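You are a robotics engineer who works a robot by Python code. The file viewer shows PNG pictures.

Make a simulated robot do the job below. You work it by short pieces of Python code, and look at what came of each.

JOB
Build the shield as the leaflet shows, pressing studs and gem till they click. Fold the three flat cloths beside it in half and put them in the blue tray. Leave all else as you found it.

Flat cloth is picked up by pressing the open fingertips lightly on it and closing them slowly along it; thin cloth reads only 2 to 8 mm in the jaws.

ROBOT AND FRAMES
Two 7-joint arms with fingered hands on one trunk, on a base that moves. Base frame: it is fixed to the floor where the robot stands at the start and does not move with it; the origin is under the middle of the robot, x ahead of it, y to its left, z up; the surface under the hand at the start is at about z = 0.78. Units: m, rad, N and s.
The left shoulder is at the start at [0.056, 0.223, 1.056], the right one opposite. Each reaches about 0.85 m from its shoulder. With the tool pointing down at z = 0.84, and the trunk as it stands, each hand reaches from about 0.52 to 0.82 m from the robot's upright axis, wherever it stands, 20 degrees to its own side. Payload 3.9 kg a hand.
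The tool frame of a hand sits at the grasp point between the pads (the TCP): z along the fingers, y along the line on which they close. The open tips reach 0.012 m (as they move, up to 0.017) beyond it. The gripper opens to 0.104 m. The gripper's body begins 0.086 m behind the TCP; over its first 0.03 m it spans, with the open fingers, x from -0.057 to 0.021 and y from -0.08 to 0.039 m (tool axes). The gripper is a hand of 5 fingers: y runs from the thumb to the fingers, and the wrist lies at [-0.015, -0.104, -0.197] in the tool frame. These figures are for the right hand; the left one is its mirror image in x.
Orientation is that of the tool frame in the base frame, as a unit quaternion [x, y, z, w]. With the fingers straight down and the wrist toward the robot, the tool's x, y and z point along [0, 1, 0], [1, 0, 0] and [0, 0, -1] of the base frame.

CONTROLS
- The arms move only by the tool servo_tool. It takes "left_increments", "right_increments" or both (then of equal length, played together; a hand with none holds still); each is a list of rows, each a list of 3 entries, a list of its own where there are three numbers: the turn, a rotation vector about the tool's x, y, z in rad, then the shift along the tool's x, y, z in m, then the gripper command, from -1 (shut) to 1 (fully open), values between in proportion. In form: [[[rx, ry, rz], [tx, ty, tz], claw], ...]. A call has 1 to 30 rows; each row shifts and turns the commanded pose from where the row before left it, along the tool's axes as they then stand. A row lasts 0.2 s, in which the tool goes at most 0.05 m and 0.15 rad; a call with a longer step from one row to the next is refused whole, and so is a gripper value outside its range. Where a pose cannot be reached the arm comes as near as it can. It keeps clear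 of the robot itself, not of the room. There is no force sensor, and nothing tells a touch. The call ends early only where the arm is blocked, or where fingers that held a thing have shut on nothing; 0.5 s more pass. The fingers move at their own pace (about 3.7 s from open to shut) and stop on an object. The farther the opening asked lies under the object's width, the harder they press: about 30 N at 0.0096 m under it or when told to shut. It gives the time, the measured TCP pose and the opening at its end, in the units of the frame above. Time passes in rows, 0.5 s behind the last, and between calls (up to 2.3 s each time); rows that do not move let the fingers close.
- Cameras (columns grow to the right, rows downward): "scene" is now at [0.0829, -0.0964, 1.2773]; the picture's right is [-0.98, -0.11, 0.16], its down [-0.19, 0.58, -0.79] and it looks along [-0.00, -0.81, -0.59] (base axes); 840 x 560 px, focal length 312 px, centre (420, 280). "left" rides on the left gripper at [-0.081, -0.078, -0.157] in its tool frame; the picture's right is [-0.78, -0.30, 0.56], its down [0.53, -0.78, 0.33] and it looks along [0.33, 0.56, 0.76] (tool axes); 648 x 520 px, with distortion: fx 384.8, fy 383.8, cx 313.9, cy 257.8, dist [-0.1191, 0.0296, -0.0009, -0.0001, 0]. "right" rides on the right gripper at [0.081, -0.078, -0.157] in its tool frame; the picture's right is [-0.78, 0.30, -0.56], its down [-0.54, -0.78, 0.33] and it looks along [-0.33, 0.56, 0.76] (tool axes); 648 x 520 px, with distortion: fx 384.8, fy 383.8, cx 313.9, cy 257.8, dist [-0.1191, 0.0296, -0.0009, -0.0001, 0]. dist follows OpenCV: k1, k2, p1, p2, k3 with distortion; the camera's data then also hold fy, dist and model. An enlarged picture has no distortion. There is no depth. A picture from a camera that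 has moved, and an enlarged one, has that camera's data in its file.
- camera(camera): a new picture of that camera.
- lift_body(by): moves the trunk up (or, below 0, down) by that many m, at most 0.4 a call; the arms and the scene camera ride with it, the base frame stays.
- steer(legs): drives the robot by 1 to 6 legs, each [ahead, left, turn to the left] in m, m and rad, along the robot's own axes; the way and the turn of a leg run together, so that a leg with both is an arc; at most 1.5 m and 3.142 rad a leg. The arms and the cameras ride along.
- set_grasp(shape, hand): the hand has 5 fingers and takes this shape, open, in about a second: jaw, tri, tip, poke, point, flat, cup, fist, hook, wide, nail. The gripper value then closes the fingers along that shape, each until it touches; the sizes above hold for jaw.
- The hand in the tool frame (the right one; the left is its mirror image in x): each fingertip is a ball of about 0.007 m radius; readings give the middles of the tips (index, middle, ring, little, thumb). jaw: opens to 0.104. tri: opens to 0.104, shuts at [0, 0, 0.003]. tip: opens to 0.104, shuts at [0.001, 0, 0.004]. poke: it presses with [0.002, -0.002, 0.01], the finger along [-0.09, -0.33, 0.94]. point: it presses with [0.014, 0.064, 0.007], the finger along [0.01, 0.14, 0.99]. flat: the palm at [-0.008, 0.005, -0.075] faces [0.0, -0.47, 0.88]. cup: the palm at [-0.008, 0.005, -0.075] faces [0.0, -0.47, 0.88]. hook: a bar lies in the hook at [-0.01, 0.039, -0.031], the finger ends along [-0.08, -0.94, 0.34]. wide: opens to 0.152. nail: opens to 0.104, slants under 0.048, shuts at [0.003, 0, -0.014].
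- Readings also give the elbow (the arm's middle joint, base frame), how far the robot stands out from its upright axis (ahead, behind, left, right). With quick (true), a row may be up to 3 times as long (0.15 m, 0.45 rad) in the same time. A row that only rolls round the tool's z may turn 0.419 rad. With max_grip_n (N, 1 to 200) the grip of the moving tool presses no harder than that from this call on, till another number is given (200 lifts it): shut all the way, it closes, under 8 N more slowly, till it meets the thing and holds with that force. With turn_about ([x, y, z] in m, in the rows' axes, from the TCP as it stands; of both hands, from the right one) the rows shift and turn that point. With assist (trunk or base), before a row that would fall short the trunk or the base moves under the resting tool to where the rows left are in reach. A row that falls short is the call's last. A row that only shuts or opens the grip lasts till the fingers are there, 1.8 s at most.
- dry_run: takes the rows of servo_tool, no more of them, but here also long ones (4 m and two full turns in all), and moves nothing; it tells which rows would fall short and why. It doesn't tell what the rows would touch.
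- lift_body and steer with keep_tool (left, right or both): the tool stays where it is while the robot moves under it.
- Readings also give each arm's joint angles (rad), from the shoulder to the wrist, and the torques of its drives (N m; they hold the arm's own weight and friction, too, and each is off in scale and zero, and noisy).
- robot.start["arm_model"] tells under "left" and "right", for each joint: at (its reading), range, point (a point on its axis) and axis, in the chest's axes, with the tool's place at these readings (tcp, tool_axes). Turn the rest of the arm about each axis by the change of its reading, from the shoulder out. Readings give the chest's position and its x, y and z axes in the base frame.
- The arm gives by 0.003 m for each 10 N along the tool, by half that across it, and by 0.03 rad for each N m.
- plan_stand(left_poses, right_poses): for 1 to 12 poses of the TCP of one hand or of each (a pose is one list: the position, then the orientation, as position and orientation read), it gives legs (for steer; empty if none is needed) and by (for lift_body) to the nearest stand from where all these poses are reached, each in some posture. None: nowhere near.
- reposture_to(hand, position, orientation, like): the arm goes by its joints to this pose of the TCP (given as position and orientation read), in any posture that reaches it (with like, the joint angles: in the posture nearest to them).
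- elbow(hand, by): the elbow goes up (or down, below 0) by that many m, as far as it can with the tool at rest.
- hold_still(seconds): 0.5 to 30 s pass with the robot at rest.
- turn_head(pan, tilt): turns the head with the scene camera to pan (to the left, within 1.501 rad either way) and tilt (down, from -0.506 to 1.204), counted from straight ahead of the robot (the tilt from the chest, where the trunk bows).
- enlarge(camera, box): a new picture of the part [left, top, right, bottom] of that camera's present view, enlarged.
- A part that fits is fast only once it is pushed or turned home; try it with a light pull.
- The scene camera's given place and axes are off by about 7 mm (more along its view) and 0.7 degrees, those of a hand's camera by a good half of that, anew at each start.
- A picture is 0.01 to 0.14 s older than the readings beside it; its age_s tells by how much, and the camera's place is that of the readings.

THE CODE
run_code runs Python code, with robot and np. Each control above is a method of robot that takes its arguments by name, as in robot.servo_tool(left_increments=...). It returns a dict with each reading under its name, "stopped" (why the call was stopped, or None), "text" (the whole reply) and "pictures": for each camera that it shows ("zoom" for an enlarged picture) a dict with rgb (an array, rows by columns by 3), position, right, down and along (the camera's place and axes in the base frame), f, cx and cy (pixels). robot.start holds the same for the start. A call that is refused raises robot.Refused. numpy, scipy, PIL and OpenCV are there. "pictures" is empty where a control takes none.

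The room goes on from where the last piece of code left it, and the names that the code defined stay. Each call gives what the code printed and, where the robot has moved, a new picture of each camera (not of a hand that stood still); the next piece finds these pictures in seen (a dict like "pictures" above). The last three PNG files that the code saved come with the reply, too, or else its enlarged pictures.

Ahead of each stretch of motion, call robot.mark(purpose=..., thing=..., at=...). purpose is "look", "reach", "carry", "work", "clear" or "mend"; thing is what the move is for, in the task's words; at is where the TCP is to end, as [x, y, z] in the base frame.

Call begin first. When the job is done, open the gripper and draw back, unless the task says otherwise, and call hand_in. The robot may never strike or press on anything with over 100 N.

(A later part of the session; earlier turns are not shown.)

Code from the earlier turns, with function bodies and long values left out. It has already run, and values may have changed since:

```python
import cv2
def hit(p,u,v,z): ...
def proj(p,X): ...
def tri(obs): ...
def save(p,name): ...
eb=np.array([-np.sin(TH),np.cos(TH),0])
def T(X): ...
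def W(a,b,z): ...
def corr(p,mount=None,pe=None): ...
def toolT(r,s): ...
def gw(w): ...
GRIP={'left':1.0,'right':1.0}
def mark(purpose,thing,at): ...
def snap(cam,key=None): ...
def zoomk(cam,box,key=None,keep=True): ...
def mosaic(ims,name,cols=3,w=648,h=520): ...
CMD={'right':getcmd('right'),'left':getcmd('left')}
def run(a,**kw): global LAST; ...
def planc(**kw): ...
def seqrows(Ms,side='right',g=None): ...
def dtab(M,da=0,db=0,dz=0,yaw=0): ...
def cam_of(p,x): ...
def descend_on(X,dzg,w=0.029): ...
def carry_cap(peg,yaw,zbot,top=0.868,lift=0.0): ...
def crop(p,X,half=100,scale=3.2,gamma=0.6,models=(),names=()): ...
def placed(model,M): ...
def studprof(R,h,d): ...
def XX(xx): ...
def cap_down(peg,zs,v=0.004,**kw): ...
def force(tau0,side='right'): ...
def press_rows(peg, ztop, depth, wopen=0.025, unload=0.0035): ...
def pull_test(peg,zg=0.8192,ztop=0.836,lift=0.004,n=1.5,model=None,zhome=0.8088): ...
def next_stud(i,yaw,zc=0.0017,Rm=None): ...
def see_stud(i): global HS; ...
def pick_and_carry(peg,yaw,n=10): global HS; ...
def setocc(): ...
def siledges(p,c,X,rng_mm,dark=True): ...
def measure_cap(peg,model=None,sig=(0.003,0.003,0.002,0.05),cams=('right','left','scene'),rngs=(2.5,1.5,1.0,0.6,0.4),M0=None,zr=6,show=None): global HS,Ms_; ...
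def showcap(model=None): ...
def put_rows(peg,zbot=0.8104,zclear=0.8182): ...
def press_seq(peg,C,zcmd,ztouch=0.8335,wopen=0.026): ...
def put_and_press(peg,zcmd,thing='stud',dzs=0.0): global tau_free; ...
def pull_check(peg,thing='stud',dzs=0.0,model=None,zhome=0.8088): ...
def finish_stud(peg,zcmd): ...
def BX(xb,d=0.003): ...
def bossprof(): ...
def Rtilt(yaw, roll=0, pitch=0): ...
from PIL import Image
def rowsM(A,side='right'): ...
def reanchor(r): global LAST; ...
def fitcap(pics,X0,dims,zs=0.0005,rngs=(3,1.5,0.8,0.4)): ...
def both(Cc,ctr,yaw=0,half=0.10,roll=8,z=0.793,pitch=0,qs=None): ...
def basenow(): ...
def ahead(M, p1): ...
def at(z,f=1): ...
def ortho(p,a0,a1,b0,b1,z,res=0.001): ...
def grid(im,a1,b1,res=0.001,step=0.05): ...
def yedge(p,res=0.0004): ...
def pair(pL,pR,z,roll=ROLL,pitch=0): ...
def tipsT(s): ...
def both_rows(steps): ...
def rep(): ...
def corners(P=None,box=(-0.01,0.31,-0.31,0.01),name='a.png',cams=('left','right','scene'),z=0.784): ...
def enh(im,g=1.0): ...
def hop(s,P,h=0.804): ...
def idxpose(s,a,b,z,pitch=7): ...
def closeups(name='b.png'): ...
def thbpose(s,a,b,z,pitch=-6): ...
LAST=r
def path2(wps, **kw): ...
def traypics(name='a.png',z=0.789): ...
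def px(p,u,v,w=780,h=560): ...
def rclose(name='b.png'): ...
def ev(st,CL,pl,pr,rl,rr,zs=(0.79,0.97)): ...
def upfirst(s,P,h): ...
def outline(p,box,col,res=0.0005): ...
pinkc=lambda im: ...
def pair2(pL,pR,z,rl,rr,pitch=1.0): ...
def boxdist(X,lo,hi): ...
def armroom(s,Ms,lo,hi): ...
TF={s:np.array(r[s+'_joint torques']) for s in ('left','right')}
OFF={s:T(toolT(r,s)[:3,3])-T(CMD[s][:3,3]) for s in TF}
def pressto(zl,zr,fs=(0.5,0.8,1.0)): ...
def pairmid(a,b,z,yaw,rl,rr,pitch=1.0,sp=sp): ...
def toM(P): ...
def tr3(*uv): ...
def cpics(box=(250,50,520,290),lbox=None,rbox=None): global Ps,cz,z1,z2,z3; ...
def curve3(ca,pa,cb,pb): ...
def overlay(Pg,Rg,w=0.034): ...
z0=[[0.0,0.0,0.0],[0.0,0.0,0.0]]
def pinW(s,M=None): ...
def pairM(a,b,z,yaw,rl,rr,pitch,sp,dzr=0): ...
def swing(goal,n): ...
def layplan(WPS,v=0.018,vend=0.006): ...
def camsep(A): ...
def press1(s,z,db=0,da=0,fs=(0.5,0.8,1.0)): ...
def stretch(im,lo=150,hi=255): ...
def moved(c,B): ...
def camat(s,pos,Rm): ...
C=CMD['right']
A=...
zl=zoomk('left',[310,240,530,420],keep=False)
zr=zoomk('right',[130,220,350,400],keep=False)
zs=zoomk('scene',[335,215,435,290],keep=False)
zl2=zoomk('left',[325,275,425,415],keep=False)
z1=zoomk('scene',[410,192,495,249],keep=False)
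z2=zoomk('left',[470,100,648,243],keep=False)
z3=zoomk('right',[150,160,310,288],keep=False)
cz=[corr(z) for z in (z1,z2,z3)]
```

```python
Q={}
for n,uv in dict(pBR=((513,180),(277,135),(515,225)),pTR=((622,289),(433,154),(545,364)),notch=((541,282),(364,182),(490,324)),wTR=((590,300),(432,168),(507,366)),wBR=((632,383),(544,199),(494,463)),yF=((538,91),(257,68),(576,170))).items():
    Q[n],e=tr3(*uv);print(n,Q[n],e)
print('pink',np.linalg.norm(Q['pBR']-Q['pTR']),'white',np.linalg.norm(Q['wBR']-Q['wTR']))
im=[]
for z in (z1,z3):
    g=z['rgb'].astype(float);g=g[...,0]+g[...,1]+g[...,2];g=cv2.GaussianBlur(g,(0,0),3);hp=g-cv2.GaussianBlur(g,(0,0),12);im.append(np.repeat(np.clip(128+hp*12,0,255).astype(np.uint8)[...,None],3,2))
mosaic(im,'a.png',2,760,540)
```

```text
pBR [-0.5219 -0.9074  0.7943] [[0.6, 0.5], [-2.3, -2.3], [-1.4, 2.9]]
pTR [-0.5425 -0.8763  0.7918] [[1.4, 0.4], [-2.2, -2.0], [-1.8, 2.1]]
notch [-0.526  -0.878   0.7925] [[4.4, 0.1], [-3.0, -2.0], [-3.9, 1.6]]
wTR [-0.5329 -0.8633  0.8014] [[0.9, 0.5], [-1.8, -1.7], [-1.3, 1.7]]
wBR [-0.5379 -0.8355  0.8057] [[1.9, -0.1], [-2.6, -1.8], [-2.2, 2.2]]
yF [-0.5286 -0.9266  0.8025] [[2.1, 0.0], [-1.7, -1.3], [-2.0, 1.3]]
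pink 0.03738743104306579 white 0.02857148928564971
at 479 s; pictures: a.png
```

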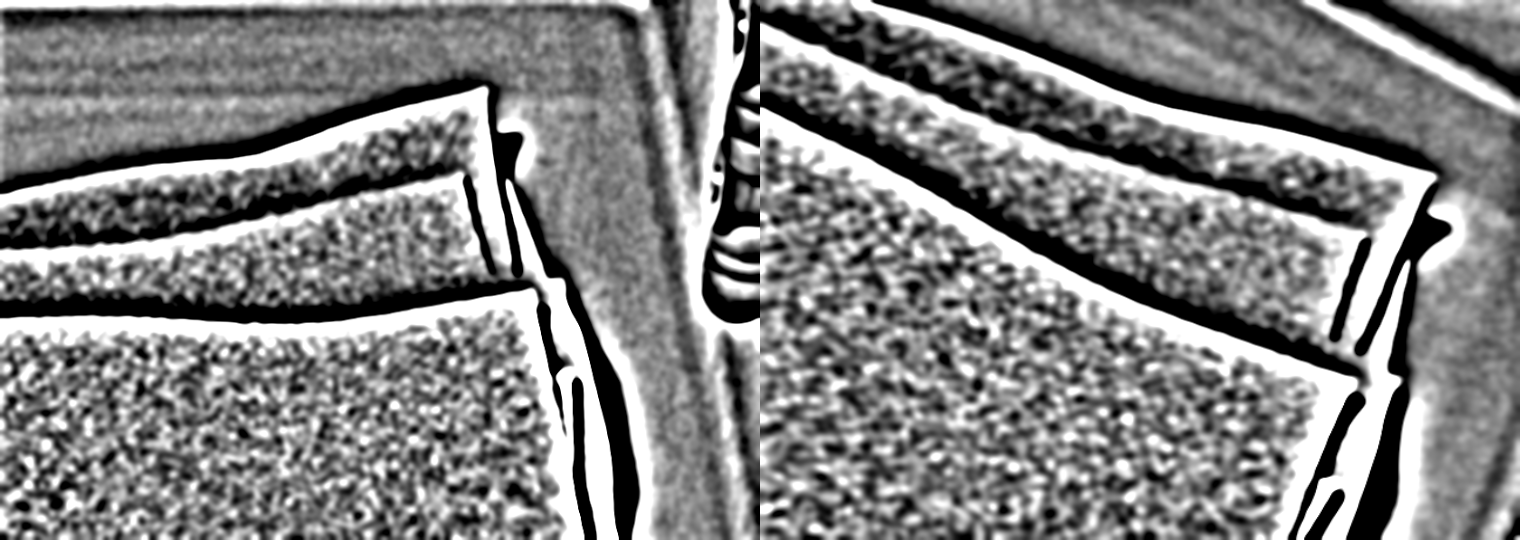

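```python
tipP=np.array([0.0017,-0.0001,0.0035])
Rk=Rtilt(-90,-5,4)
Hk=(W(-0.512,-0.8725,0.812)-Rk@tipP,Rk)
A=planc(right=[(Hk[0]+np.array([0,0,0.03]),Rk),Hk],v=0.034,blend=0.02,vend=0.005)
cs=camsep(A);print(len(cs),cs.min());d=robot.dry_run(**A);print(d['text'][:30])
if cs.min()>0.02 and d['text'].startswith('every'):
    mark('mend','pink cloth: brush its top right corner back onto the bottom one',Hk[0])
    r=run(A)
    TF['right']=np.array(r['right_joint torques']);OFF['right']=toolT(r,'right')[:3,3]-CMD['right'][:3,3]
    print(tipsT('right')[0],r['right_fingertips'][0])
    before=zoomk('left',[480,70,648,205],keep=False);br=zoomk('right',[200,250,380,394],keep=False)
    ims=[]
    for p in (before,br):
        c=corr(p);im=enh(p['rgb'],0.8).copy();t=tipsT('right')[0];u=proj(c,W(t[0],t[1],0.793))[0];cv2.circle(im,(int(u[0]),int(u[1])),4,(0,255,0),-1);ims.append(im)
    mosaic(ims,'a.png',2)
```

```text
8 0.081
every row is in reach
right fi
t 481.3 stopped None
right T [-0.5138 -0.8728  0.8154] yaw -90.03 z [0.089  0.0718] w 0.0 q [1.436, 0.456, -1.241, 1.478, 0.862, -1.333, 0.991] tau [19.06, 1.06, 6.17, 1.61, -0.52, 0.37, -0.05] elb [-0.7778 -0.5895  0.975 ]
  meas-cmd mm [0.17 0.06 0.08] [ 0.1  -0.14 -0.21]
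[-0.5119 -0.8743  0.8124] [0.0017, 0.0017, 0.003]
at 481 s; pictures: scene, right, a.png
```

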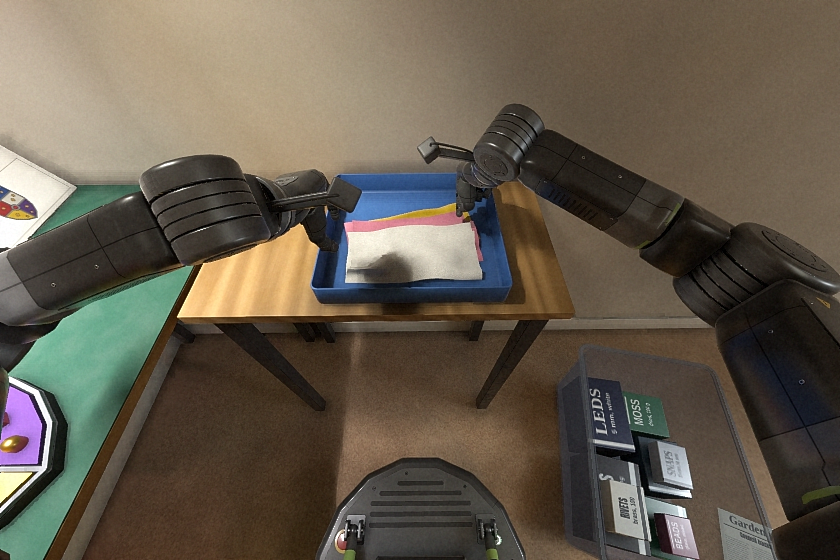

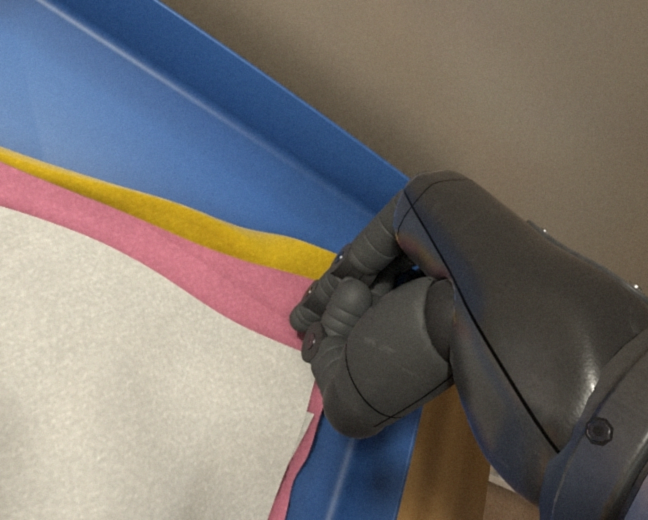

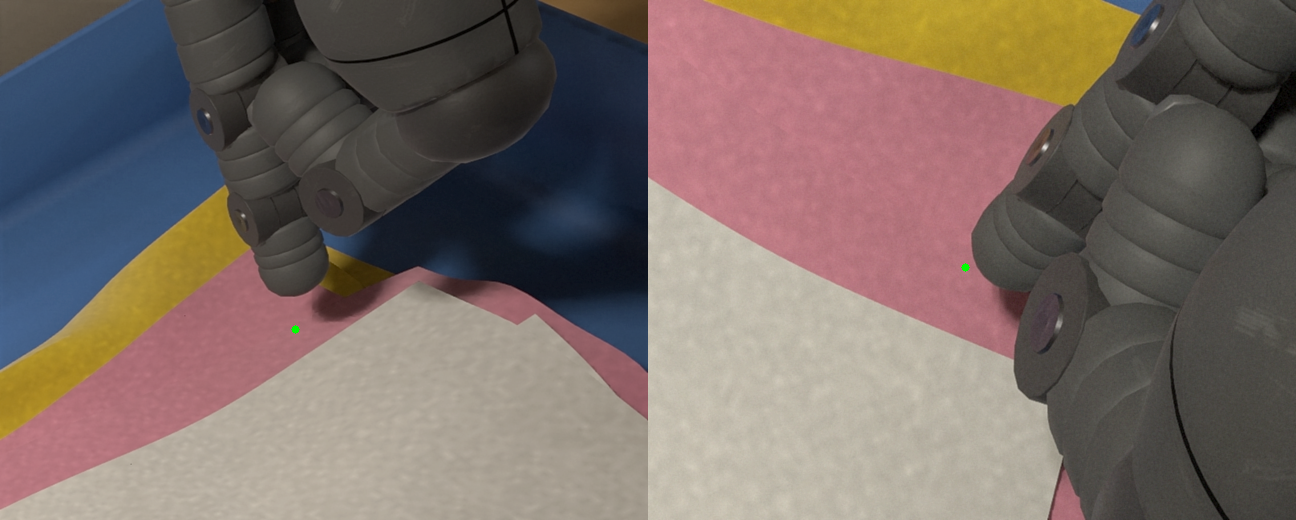

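```python
dz=0.7966-tipsT('right')[0][2]
st=[(0,0.002,dz*0.5),(0,0.003,dz*0.88),(0,0.003,dz)]+[(0.007*f,0.003-0.019*f,dz) for f in (0.1,0.3,0.52,0.74,0.92,1.0)]
A=seqrows([dtab(CMD['right'],*x) for x in st],'right')
r=run(A);print(force(TF['right'],'right').round(1),tipsT('right')[0])
after=zoomk('left',[480,70,648,205],keep=False);ar=zoomk('right',[160,220,380,396],keep=False)
mosaic([enh(p['rgb'],0.8) for p in (before,after)],'a.png',2);save(zoomk('scene',[325,185,505,305],keep=False),'b.png')
```

```text
t 483.7 stopped None
right T [-0.5067 -0.8889  0.7994] yaw -90.04 z [0.0871 0.0715] w 0.0 q [1.433, 0.408, -1.265, 1.381, 0.855, -1.278, 0.967] tau [18.93, 0.54, 5.94, 1.52, -0.57, 0.43, 0.07] elb [-0.7635 -0.5939  0.972 ]
  meas-cmd mm [ 0.27 -0.1  -0.08] [ 0.12 -0.03 -0.21]
[ 0.5 -1.3 -0.9] [-0.5048 -0.8904  0.7964]
at 484 s; pictures: scene, right, a.png, b.png
```

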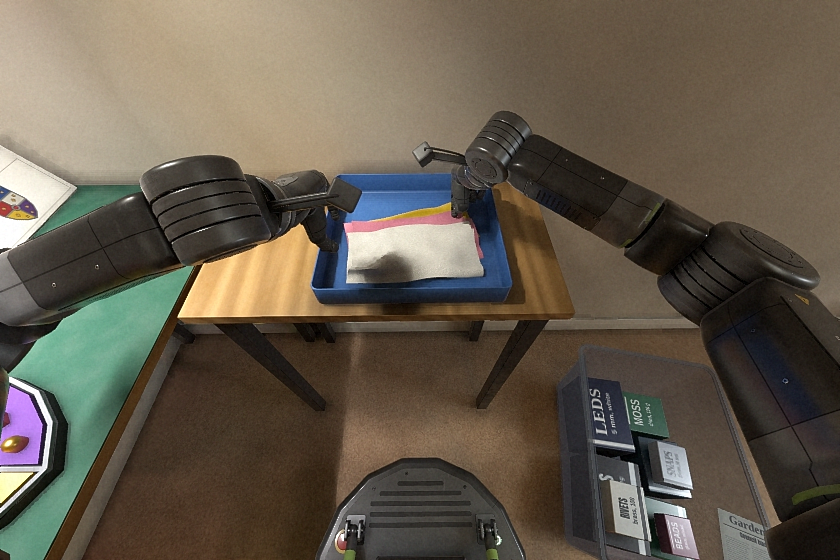

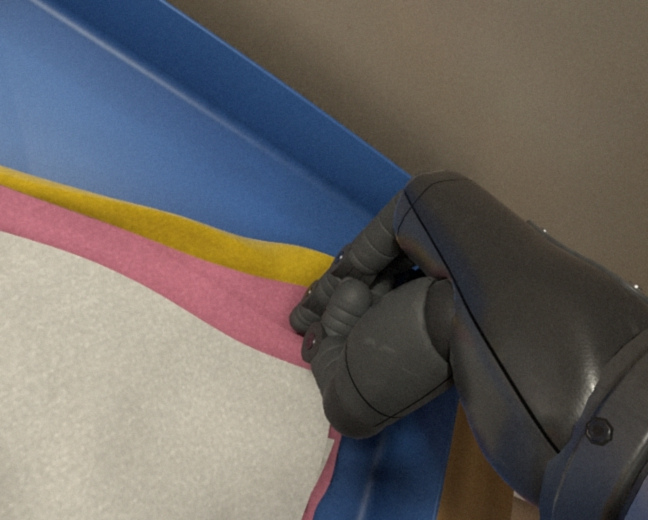

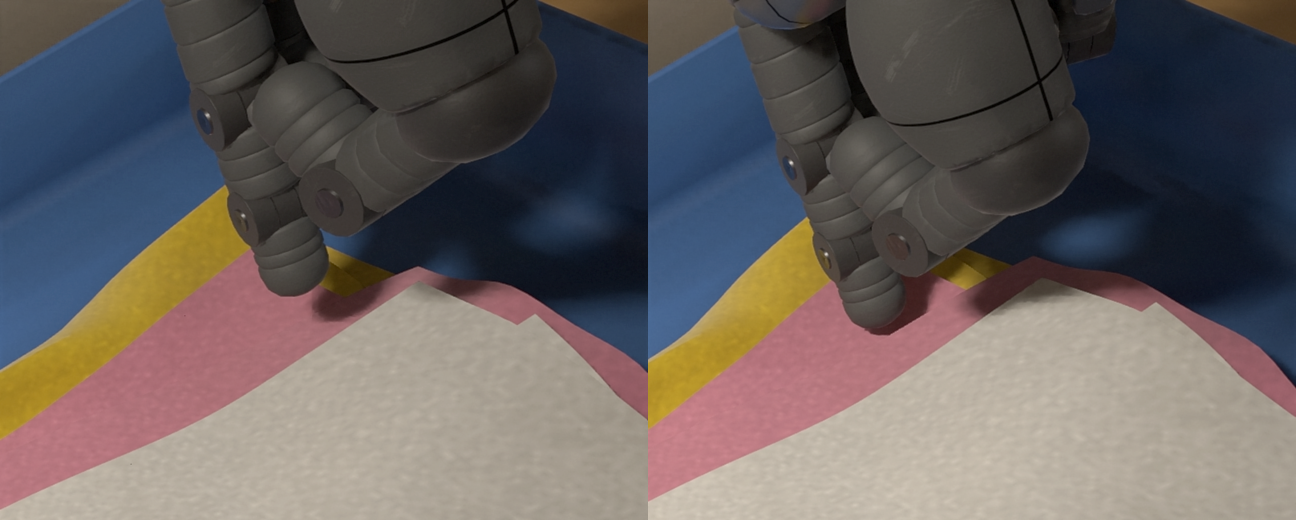

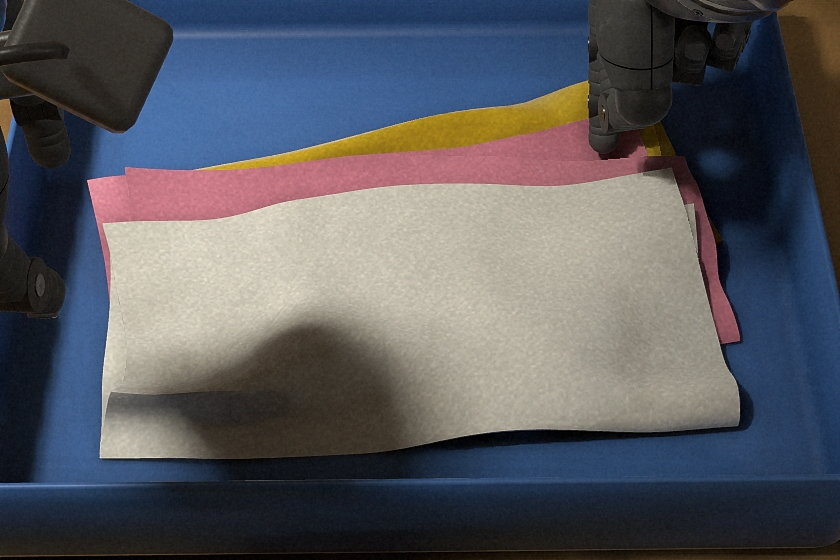

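```python
zs=zoomk('scene',[410,192,495,249],keep=False);cs0=corr(zs);ca=corr(after);cr=corr(ar)
g=zs['rgb'].copy()
for a in (-0.47,-0.485,-0.50,-0.515):
    for b in (-0.86,-0.87,-0.88,-0.89):
        u=proj(cs0,W(a,b,0.795))[0];cv2.circle(g,(int(u[0]),int(u[1])),2,(0,255,0),-1)
g2=ar['rgb'].copy()
for a in (-0.47,-0.485,-0.50,-0.515):
    for b in (-0.86,-0.87,-0.88,-0.89):
        u=proj(cr,W(a,b,0.795))[0];cv2.circle(g2,(int(u[0]),int(u[1])),2,(0,255,0),-1)
Image.fromarray(stretch(g,30,200)).save('a.png');Image.fromarray(stretch(g2,60,200)).save('b.png')
print('pTR',T(hit(ca,387,256,0.792)),'wTR',T(hit(ca,394,278,0.801)),'wBR',T(hit(ca,508,303,0.805)))
```

```text
pTR [-0.5401 -0.8833  0.792 ] wTR [-0.5306 -0.8673  0.801 ] wBR [-0.5372 -0.8414  0.805 ]
at 484 s; pictures: a.png, b.png
```

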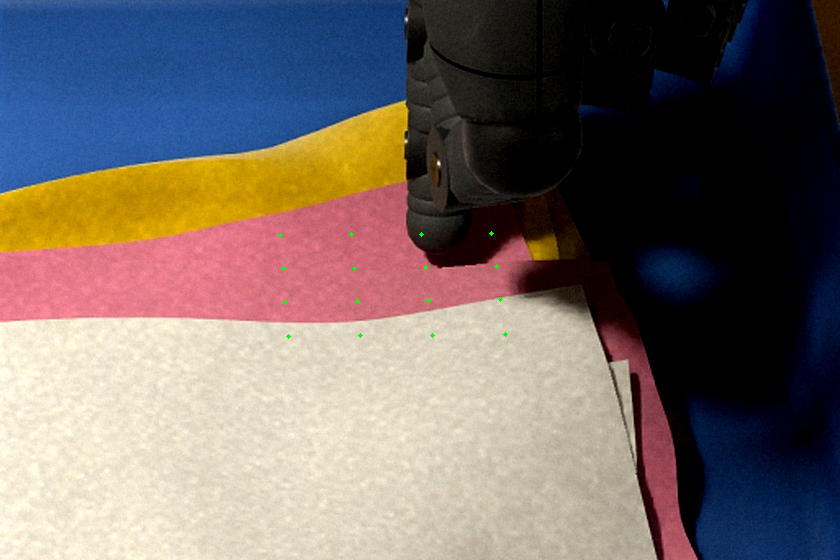

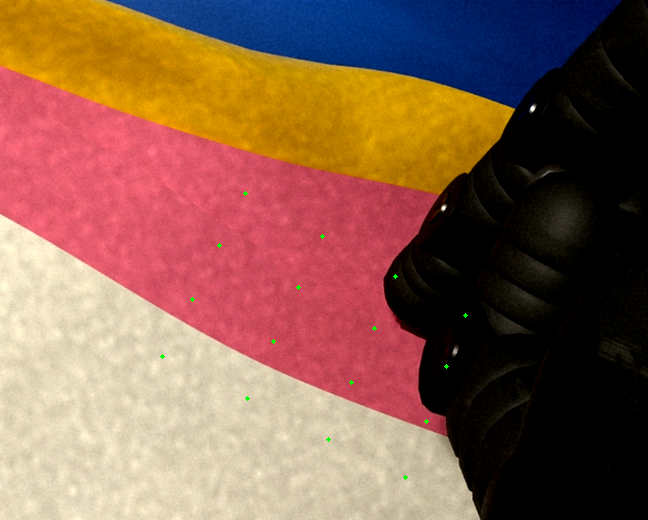

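```python
t=tipsT('right')[0];da=-0.494-t[0];db=-0.8725-t[1];dz=0.7956-t[2]
st=[(0,0,0.007),(da*0.5,db*0.5,0.014),(da*0.95,db*0.95,0.013),(da,db,0.005),(da,db,dz+0.001),(da,db,dz)]+[(da+0.006*f,db-0.019*f,dz) for f in (0.1,0.3,0.52,0.74,0.92,1.0)]
A=seqrows([dtab(CMD['right'],*x) for x in st],'right')
r=run(A);print(force(TF['right'],'right').round(1),tipsT('right')[0])
after2=zoomk('left',[480,70,648,205],keep=False)
mosaic([enh(p['rgb'],0.8) for p in (after,after2)],'a.png',2);zs=zoomk('scene',[410,192,495,249],keep=False);Image.fromarray(stretch(zs['rgb'],10,200)).save('b.png')
```

```text
t 486.3 stopped None
right T [-0.4893 -0.8898  0.7981] yaw -89.91 z [0.0886 0.0739] w 0.0 q [1.429, 0.363, -1.26, 1.353, 0.836, -1.288, 0.979] tau [19.41, 0.23, 5.48, 1.72, -0.6, 0.46, -0.01] elb [-0.7492 -0.5984  0.97  ]
  meas-cmd mm [ 0.96  0.15 -0.53] [ 0.21 -0.16 -0.1 ]
[ 0.9 -1.2 -0.5] [-0.4873 -0.8912  0.7951]
at 486 s; pictures: scene, right, a.png, b.png
```

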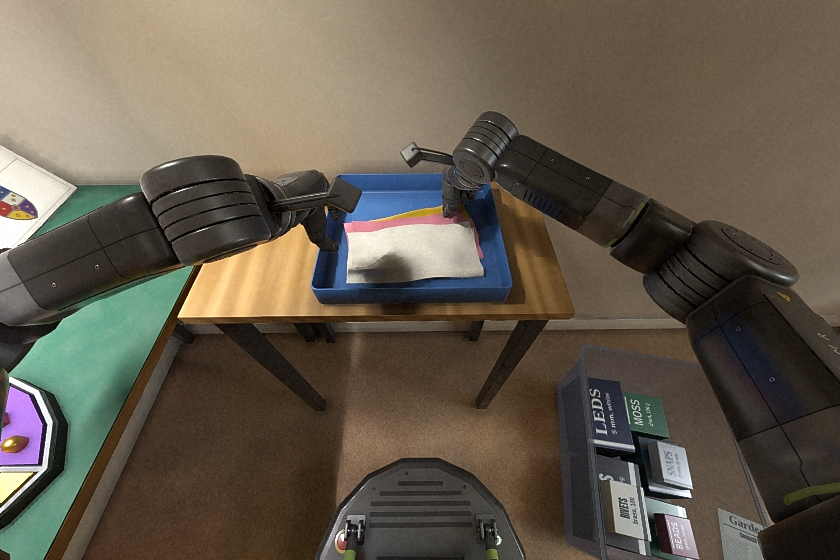

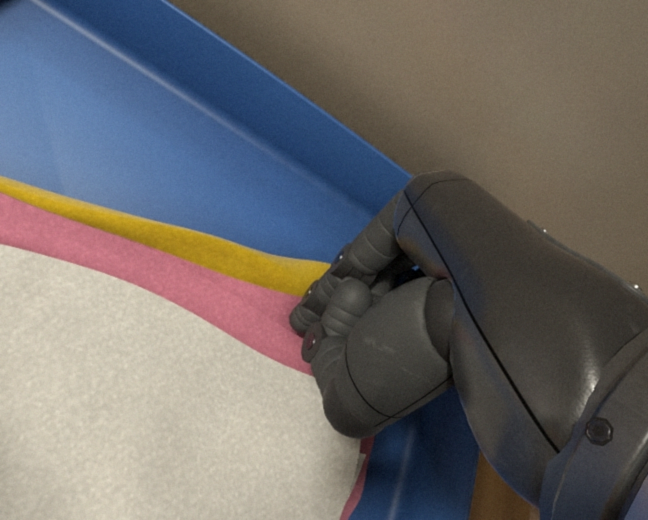

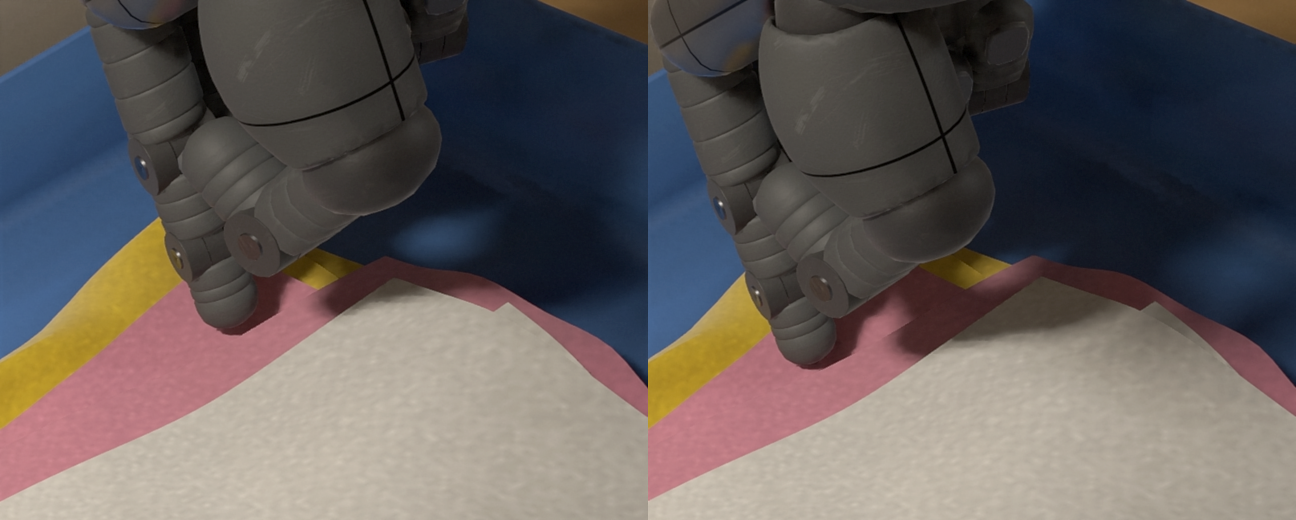

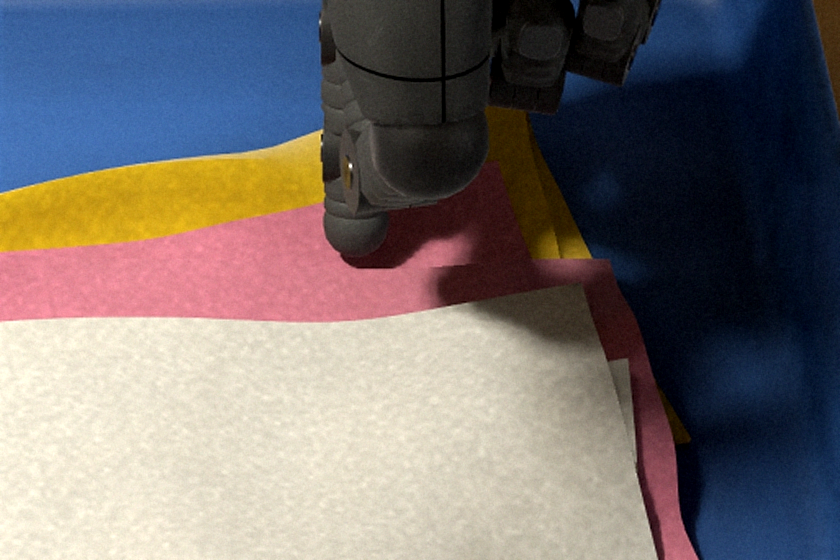

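```python
t=tipsT('right')[0];da=-0.515-t[0];db=-0.8755-t[1];dz=0.7964-t[2]
st=[(0,0,0.007),(da*0.5,db*0.5,0.015),(da*0.95,db*0.95,0.015),(da,db,0.007),(da,db,dz+0.001),(da,db,dz)]+[(da+0.008*f,db-0.017*f,dz-0.0022*min(1,f*1.3)) for f in (0.1,0.3,0.52,0.74,0.92,1.0)]
A=seqrows([dtab(CMD['right'],*x) for x in st],'right')
r=run(A);print(force(TF['right'],'right').round(1),tipsT('right')[0])
after3=zoomk('left',[480,70,648,205],keep=False)
mosaic([enh(p['rgb'],0.8) for p in (after2,after3)],'a.png',2);zs2=zoomk('scene',[410,192,495,249],keep=False)
mosaic([stretch(p['rgb'],10,200) for p in (zs,zs2)],'b.png',2,840,560)
```

```text
t 489.9 stopped None
right T [-0.5097 -0.8915  0.7972] yaw -90.04 z [0.0871 0.0715] w 0.0 q [1.433, 0.41, -1.264, 1.37, 0.857, -1.271, 0.958] tau [18.63, 0.07, 5.3, 1.68, -0.33, 0.36, -0.05] elb [-0.7635 -0.5939  0.971 ]
  meas-cmd mm [ 0.27 -0.29 -0.49] [ 0.12 -0.03 -0.21]
[ 1.2 -0.9 -1.5] [-0.5079 -0.8905  0.7955]
at 490 s; pictures: scene, right, a.png, b.png
```

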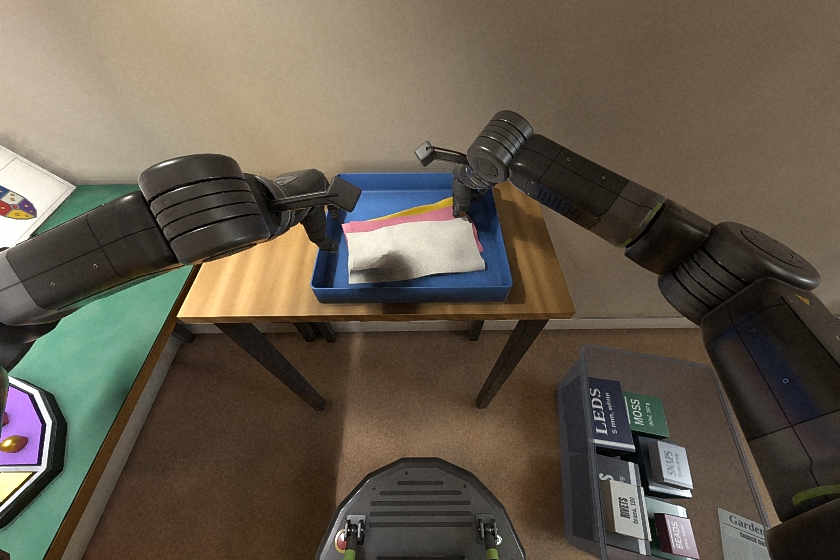

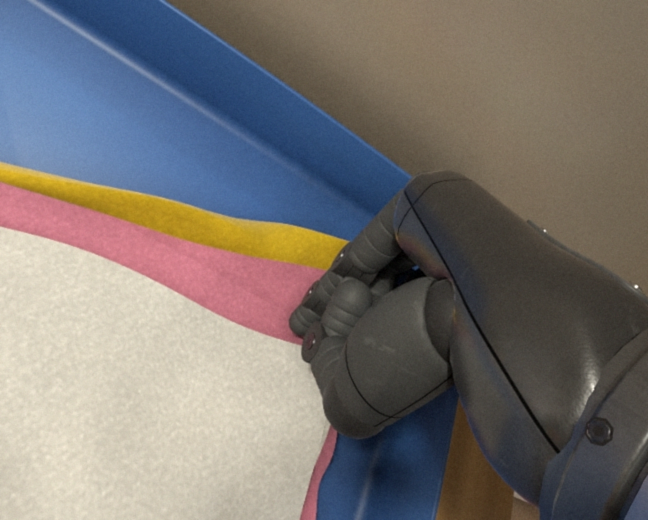

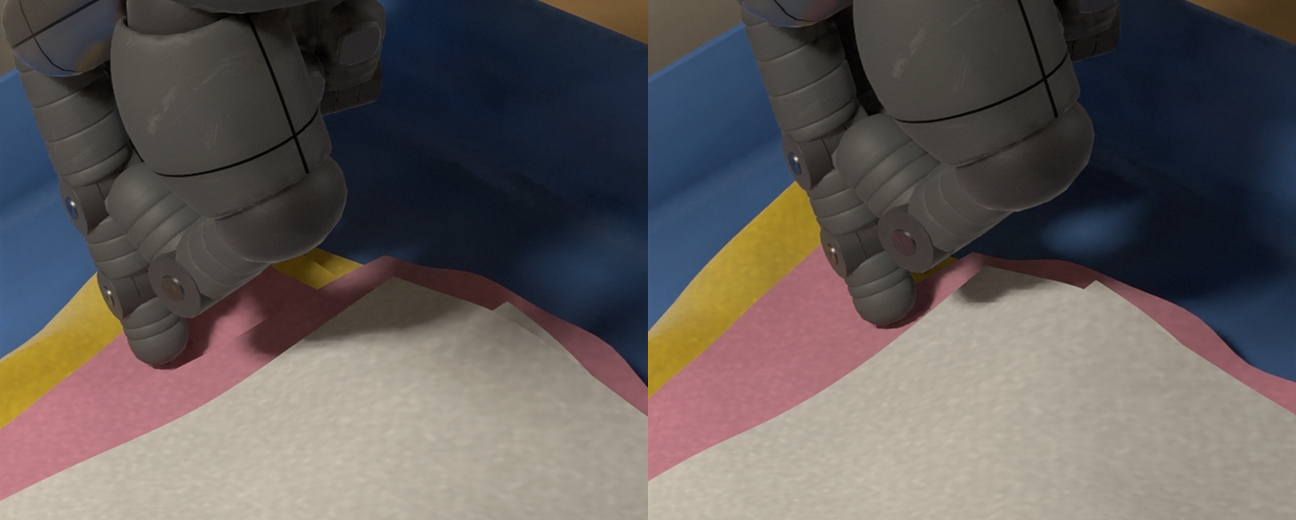

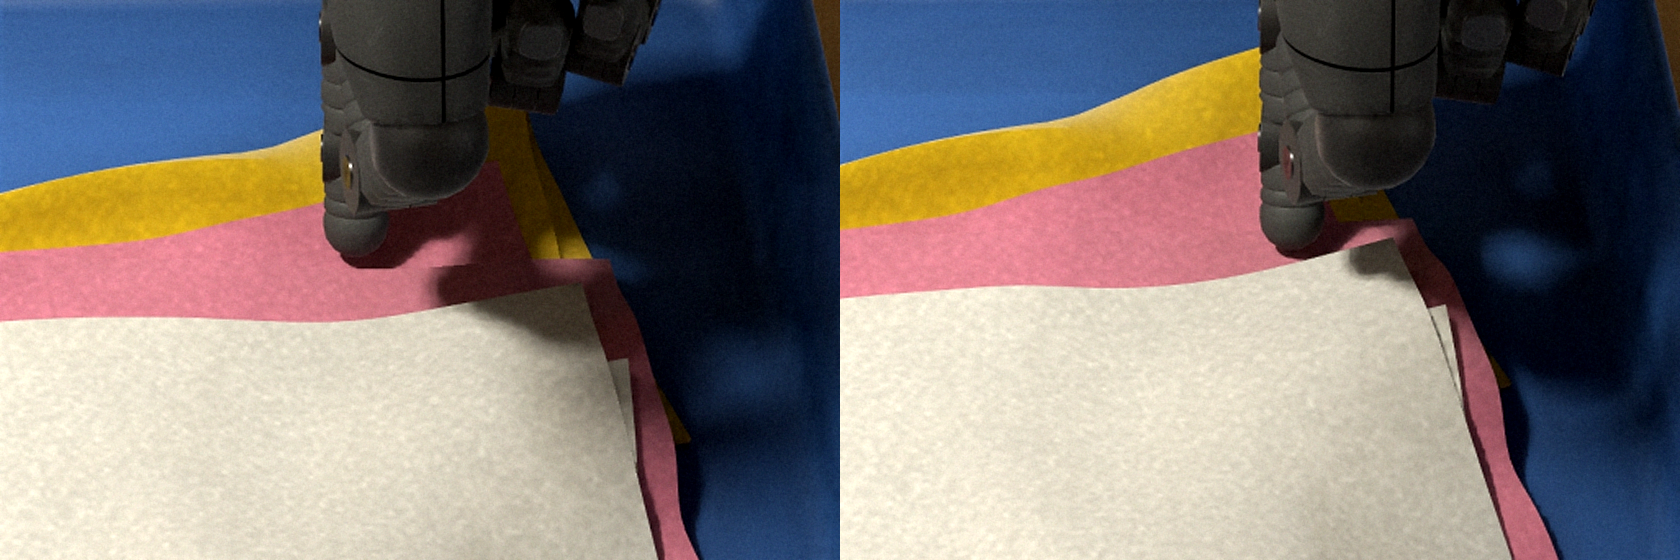

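```python
c=corr(zs);pb=T(hit(c,499,160,0.7943));pt=T(hit(c,609,260,0.7918));print(pb,pt,np.linalg.norm(pb-pt))
c=corr(zs2);print('pTR now',T(hit(c,570,219,0.792)),'wTR',T(hit(c,553,239,0.801)),'wBR',T(hit(c,606,305,0.805)),'yellow near corner',T(hit(c,669,386,0.788)))
print(LAST['right_fingertips'])
save(zoomk('scene',[315,175,515,308],keep=False),'a.png')
```

```text
[-0.5187 -0.9135  0.7943] [-0.5397 -0.8849  0.7918] 0.03569192236781261
pTR now [-0.5324 -0.8952  0.792 ] wTR [-0.5261 -0.8796  0.801 ] wBR [-0.534  -0.8561  0.805 ] yellow near corner [-0.5486 -0.8496  0.788 ]
[[0.0016, -0.0008, 0.0019], [-0.0092, -0.0045, -0.0469], [-0.0258, -0.007, -0.0549], [-0.0365, -0.0087, -0.0617], [0.0057, -0.0035, -0.0407]]
at 490 s; pictures: a.png
```

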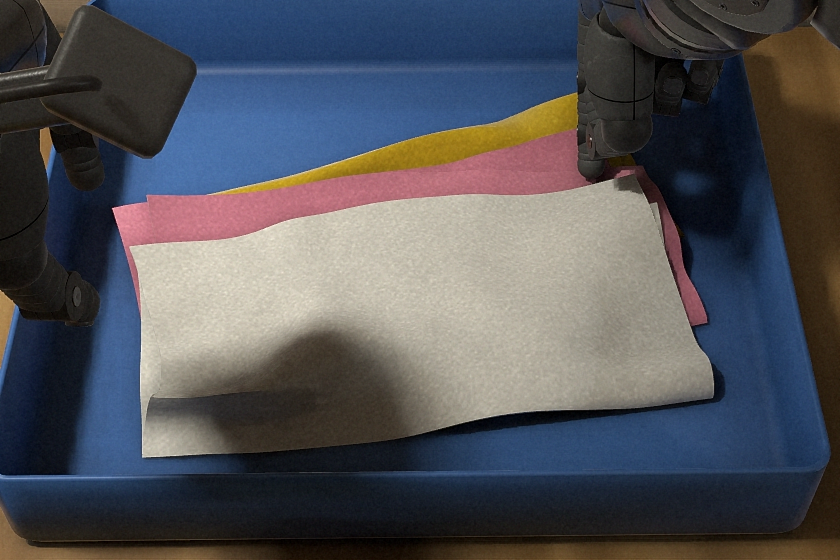

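```python
Rw=Rtilt(-78,2,-0.3)
C=CMD['right'];mark('mend','pink cloth: pin its fold and draw its slack top corner out',W(-0.517,-0.846,0.80))
A=planc(right=[(C[:3,3]+np.array([0,0,0.025]),C[:3,:3]),(W(-0.517,-0.846,0.850),Rw)],v=0.026,blend=0.015,vend=0.008)
r=run(A)
cpics((315,175,515,308),(440,80,648,247),(150,200,370,377))
```

```text
t 491.6 stopped None
right T [-0.5172 -0.8462  0.8486] yaw -78.18 z [-0.0322 -0.0111] w 0.0 q [1.497, 0.531, -1.278, 1.663, 0.867, -1.351, 0.866] tau [18.45, 1.17, 6.38, 1.06, -0.59, 0.5, 0.0] elb [-0.7992 -0.5832  0.995 ]
  meas-cmd mm [-0.2  -0.18 -1.4 ] [ 0.05 -0.07 -0.18]
at 492 s; pictures: scene, right, a.png, b.png, c.png
```

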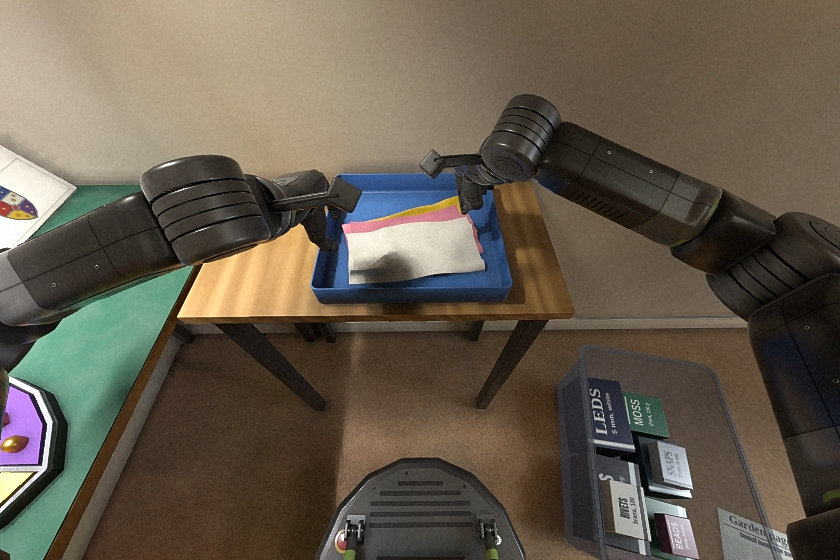

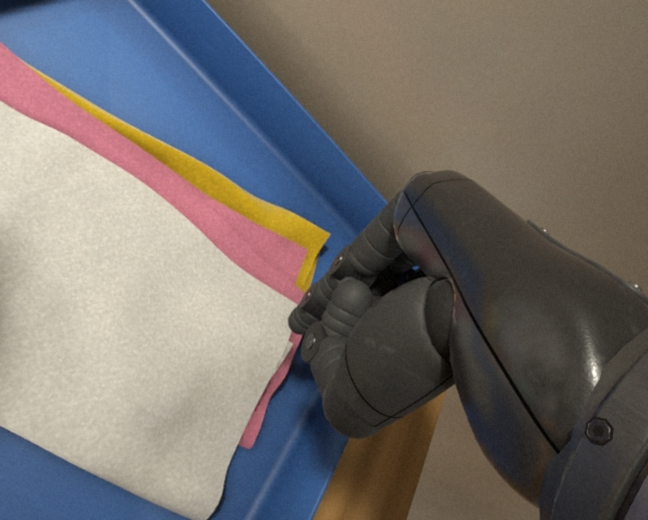

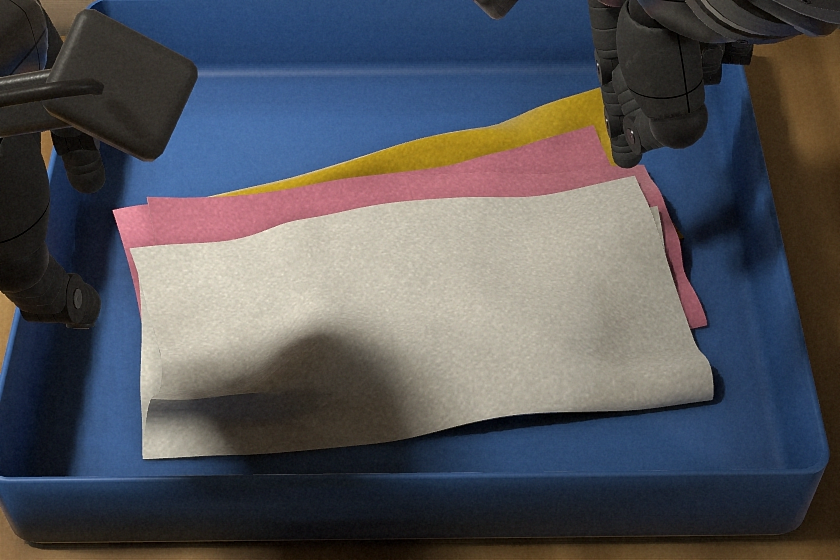

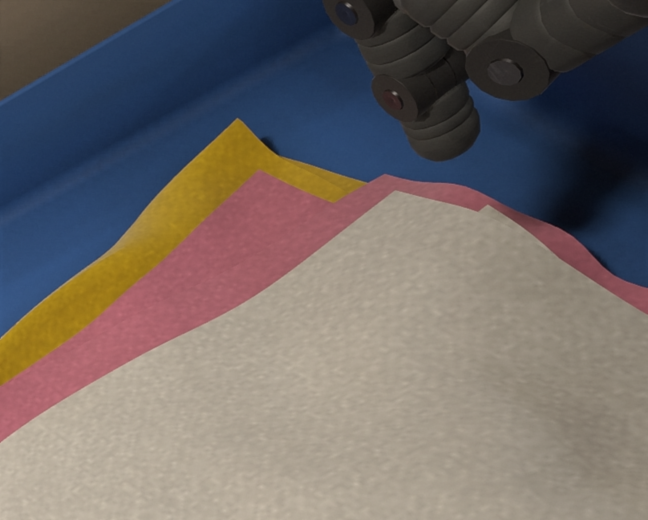

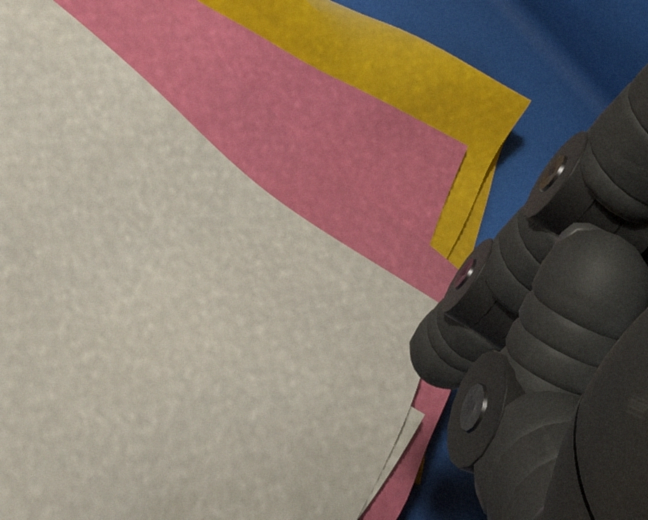

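```python
Q={}
for n,uv in dict(pBR=((595,125),(260,171),(466,146)),pTR=((645,165),(386,175),None),notch=(None,(333,202),(431,243)),wTR=((635,177),(396,191),None),wBR=((657,206),(487,205),(424,414)),yF=(None,(238,119),(531,100))).items():
    Q[n],e=tr3(*uv);print(n,Q[n],e)
print('pink',np.linalg.norm(Q['pBR']-Q['pTR']),'white',np.linalg.norm(Q['wBR']-Q['wTR']))
sr=dict(seen['right']);sr['cam']='right';sr['key']='x';c=corr(sr)
print('pFR',T(tri([(cz[0],707,326),(c,252,448)])[0]))
for o in curve3(cz[2],[(200,132),(260,188),(330,234),(400,277)],cz[1],[(100,374),(180,337),(240,309),(320,251),(396,191)]): print('white edge',o)
for o in curve3(cz[0],[(660,195),(672,225),(678,255),(690,285),(702,305)],cz[1],[(386,175),(430,182),(470,188),(500,205),(540,220),(570,235),(600,265),(625,282),(647,288)]): print('pink right edge',o)
sl=snap('left');save(zoomk('left',[560,110,648,220],keep=False),'a.png')
```

```text
pBR [-0.5114 -0.9254  0.7931] [[-0.5, 1.0], [-1.8, -1.3], [0.8, 2.1]]
pTR [-0.5343 -0.8961  0.7925] [[-0.1, 0.8], [-0.4, -1.3]]
notch [-0.5189 -0.8982  0.7903] [[-1.0, -0.1], [0.0, 1.2]]
wTR [-0.5267 -0.8799  0.8003] [[-0.0, 0.1], [-0.0, -0.2]]
wBR [-0.5343 -0.8549  0.8051] [[0.6, 0.1], [-1.7, -0.9], [-1.4, 1.0]]
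yF [-0.516  -0.9453  0.801 ] [[-1.8, -0.6], [-0.4, 2.3]]
pink 0.03719220348406371 white 0.026566896694947308
pFR [-0.554  -0.7965  0.7862]
white edge (array([-0.4608, -0.878 ,  0.7879]), np.float64(0.0001))
white edge (array([-0.4791, -0.8793,  0.7858]), np.float64(0.0001))
white edge (array([-0.4982, -0.8824,  0.7873]), np.float64(0.0))
white edge (array([-0.5175, -0.8859,  0.7893]), np.float64(0.0001))
pink right edge (array([-0.5366, -0.8634,  0.8041]), np.float64(0.0))
pink right edge (array([-0.5407, -0.8459,  0.8016]), np.float64(0.0001))
pink right edge (array([-0.5417, -0.8282,  0.7997]), np.float64(0.0))
pink right edge (array([-0.5466, -0.8151,  0.7932]), np.float64(0.0))
pink right edge (array([-0.5579, -0.8248,  0.7732]), np.float64(0.0073))
at 492 s; pictures: a.png
```

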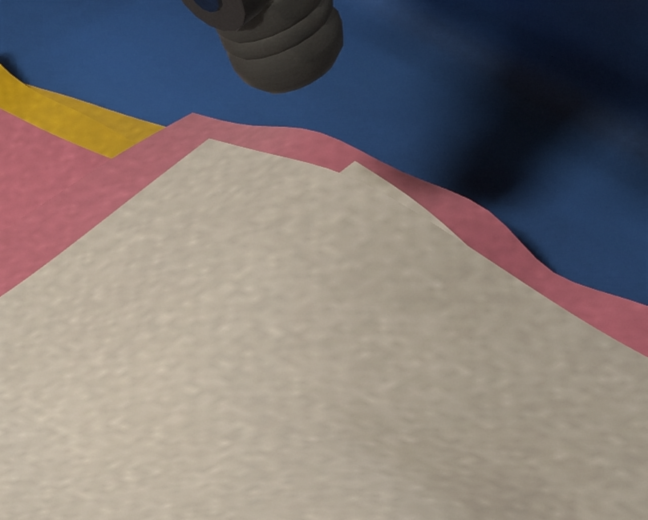

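```python
r=robot.set_grasp(shape='tip',hand='right');reanchor(r);GRIP['right']=1.0
Rw=Rtilt(-74.6,4,0.0);off=T(toolT(r,'right')[:3,3])-T(CMD['right'][:3,3])
Hw=(W(-0.5232,-0.8505,0.814),Rw)
A=planc(right=[Hw],v=0.0075,vend=0.003)
n=len(A['right_increments'])
for i,row in enumerate(A['right_increments']): row[2]=gw(0.058)
A['right_increments']+=[z0+[gw(0.058)],z0+[gw(0.065)]]
print(n,camsep(A).min())
r=run(A)
TF['right']=np.array(r['right_joint torques']);OFF['right']=toolT(r,'right')[:3,3]-CMD['right'][:3,3]
print(tipsT('right'),r['right_fingertips'])
before=zoomk('left',[480,70,648,205],keep=False);br=zoomk('right',[170,200,430,420],keep=False)
ims=[]
for p in (before,br):
    c=corr(p);im=enh(p['rgb'],0.8).copy()
    for t in tipsT('right'):
        u=proj(c,W(t[0],t[1],0.793))[0];cv2.circle(im,(int(u[0]),int(u[1])),4,(0,255,0),-1)
    ims.append(im)
mosaic(ims,'a.png',2)
```

```text
base [-0.4238 -0.2452] h -90.5 stopped None chest z 1.0623
left [-0.3007 -0.7394  0.908 ] meas-cmd [-0.4  0.3  0.1]
right [-0.5169 -0.8464  0.8488] meas-cmd [-0.3 -0.1 -0.6]
6 0.111
t 494.4 stopped None
right T [-0.524  -0.8505  0.8139] yaw -74.63 z [-0.066  -0.0165] w 0.0645 q [1.447, 0.539, -1.307, 1.634, 0.834, -1.276, 0.789] tau [18.28, 0.33, 6.57, 1.36, -0.6, 0.42, 0.05] elb [-0.8021 -0.5779  0.98  ]
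  meas-cmd mm [-0.76  0.02 -0.1 ] [ 0.08 -0.1  -0.03]
[[-0.5138 -0.8895  0.8095]
 [-0.5342 -0.8123  0.8101]] [[-0.0002, 0.0403, 0.0044], [-0.0092, -0.0045, -0.0469], [-0.0247, -0.0075, -0.0568], [-0.0365, -0.0087, -0.0617], [0.0005, -0.0395, 0.0038]]
at 494 s; pictures: scene, right, a.png
```

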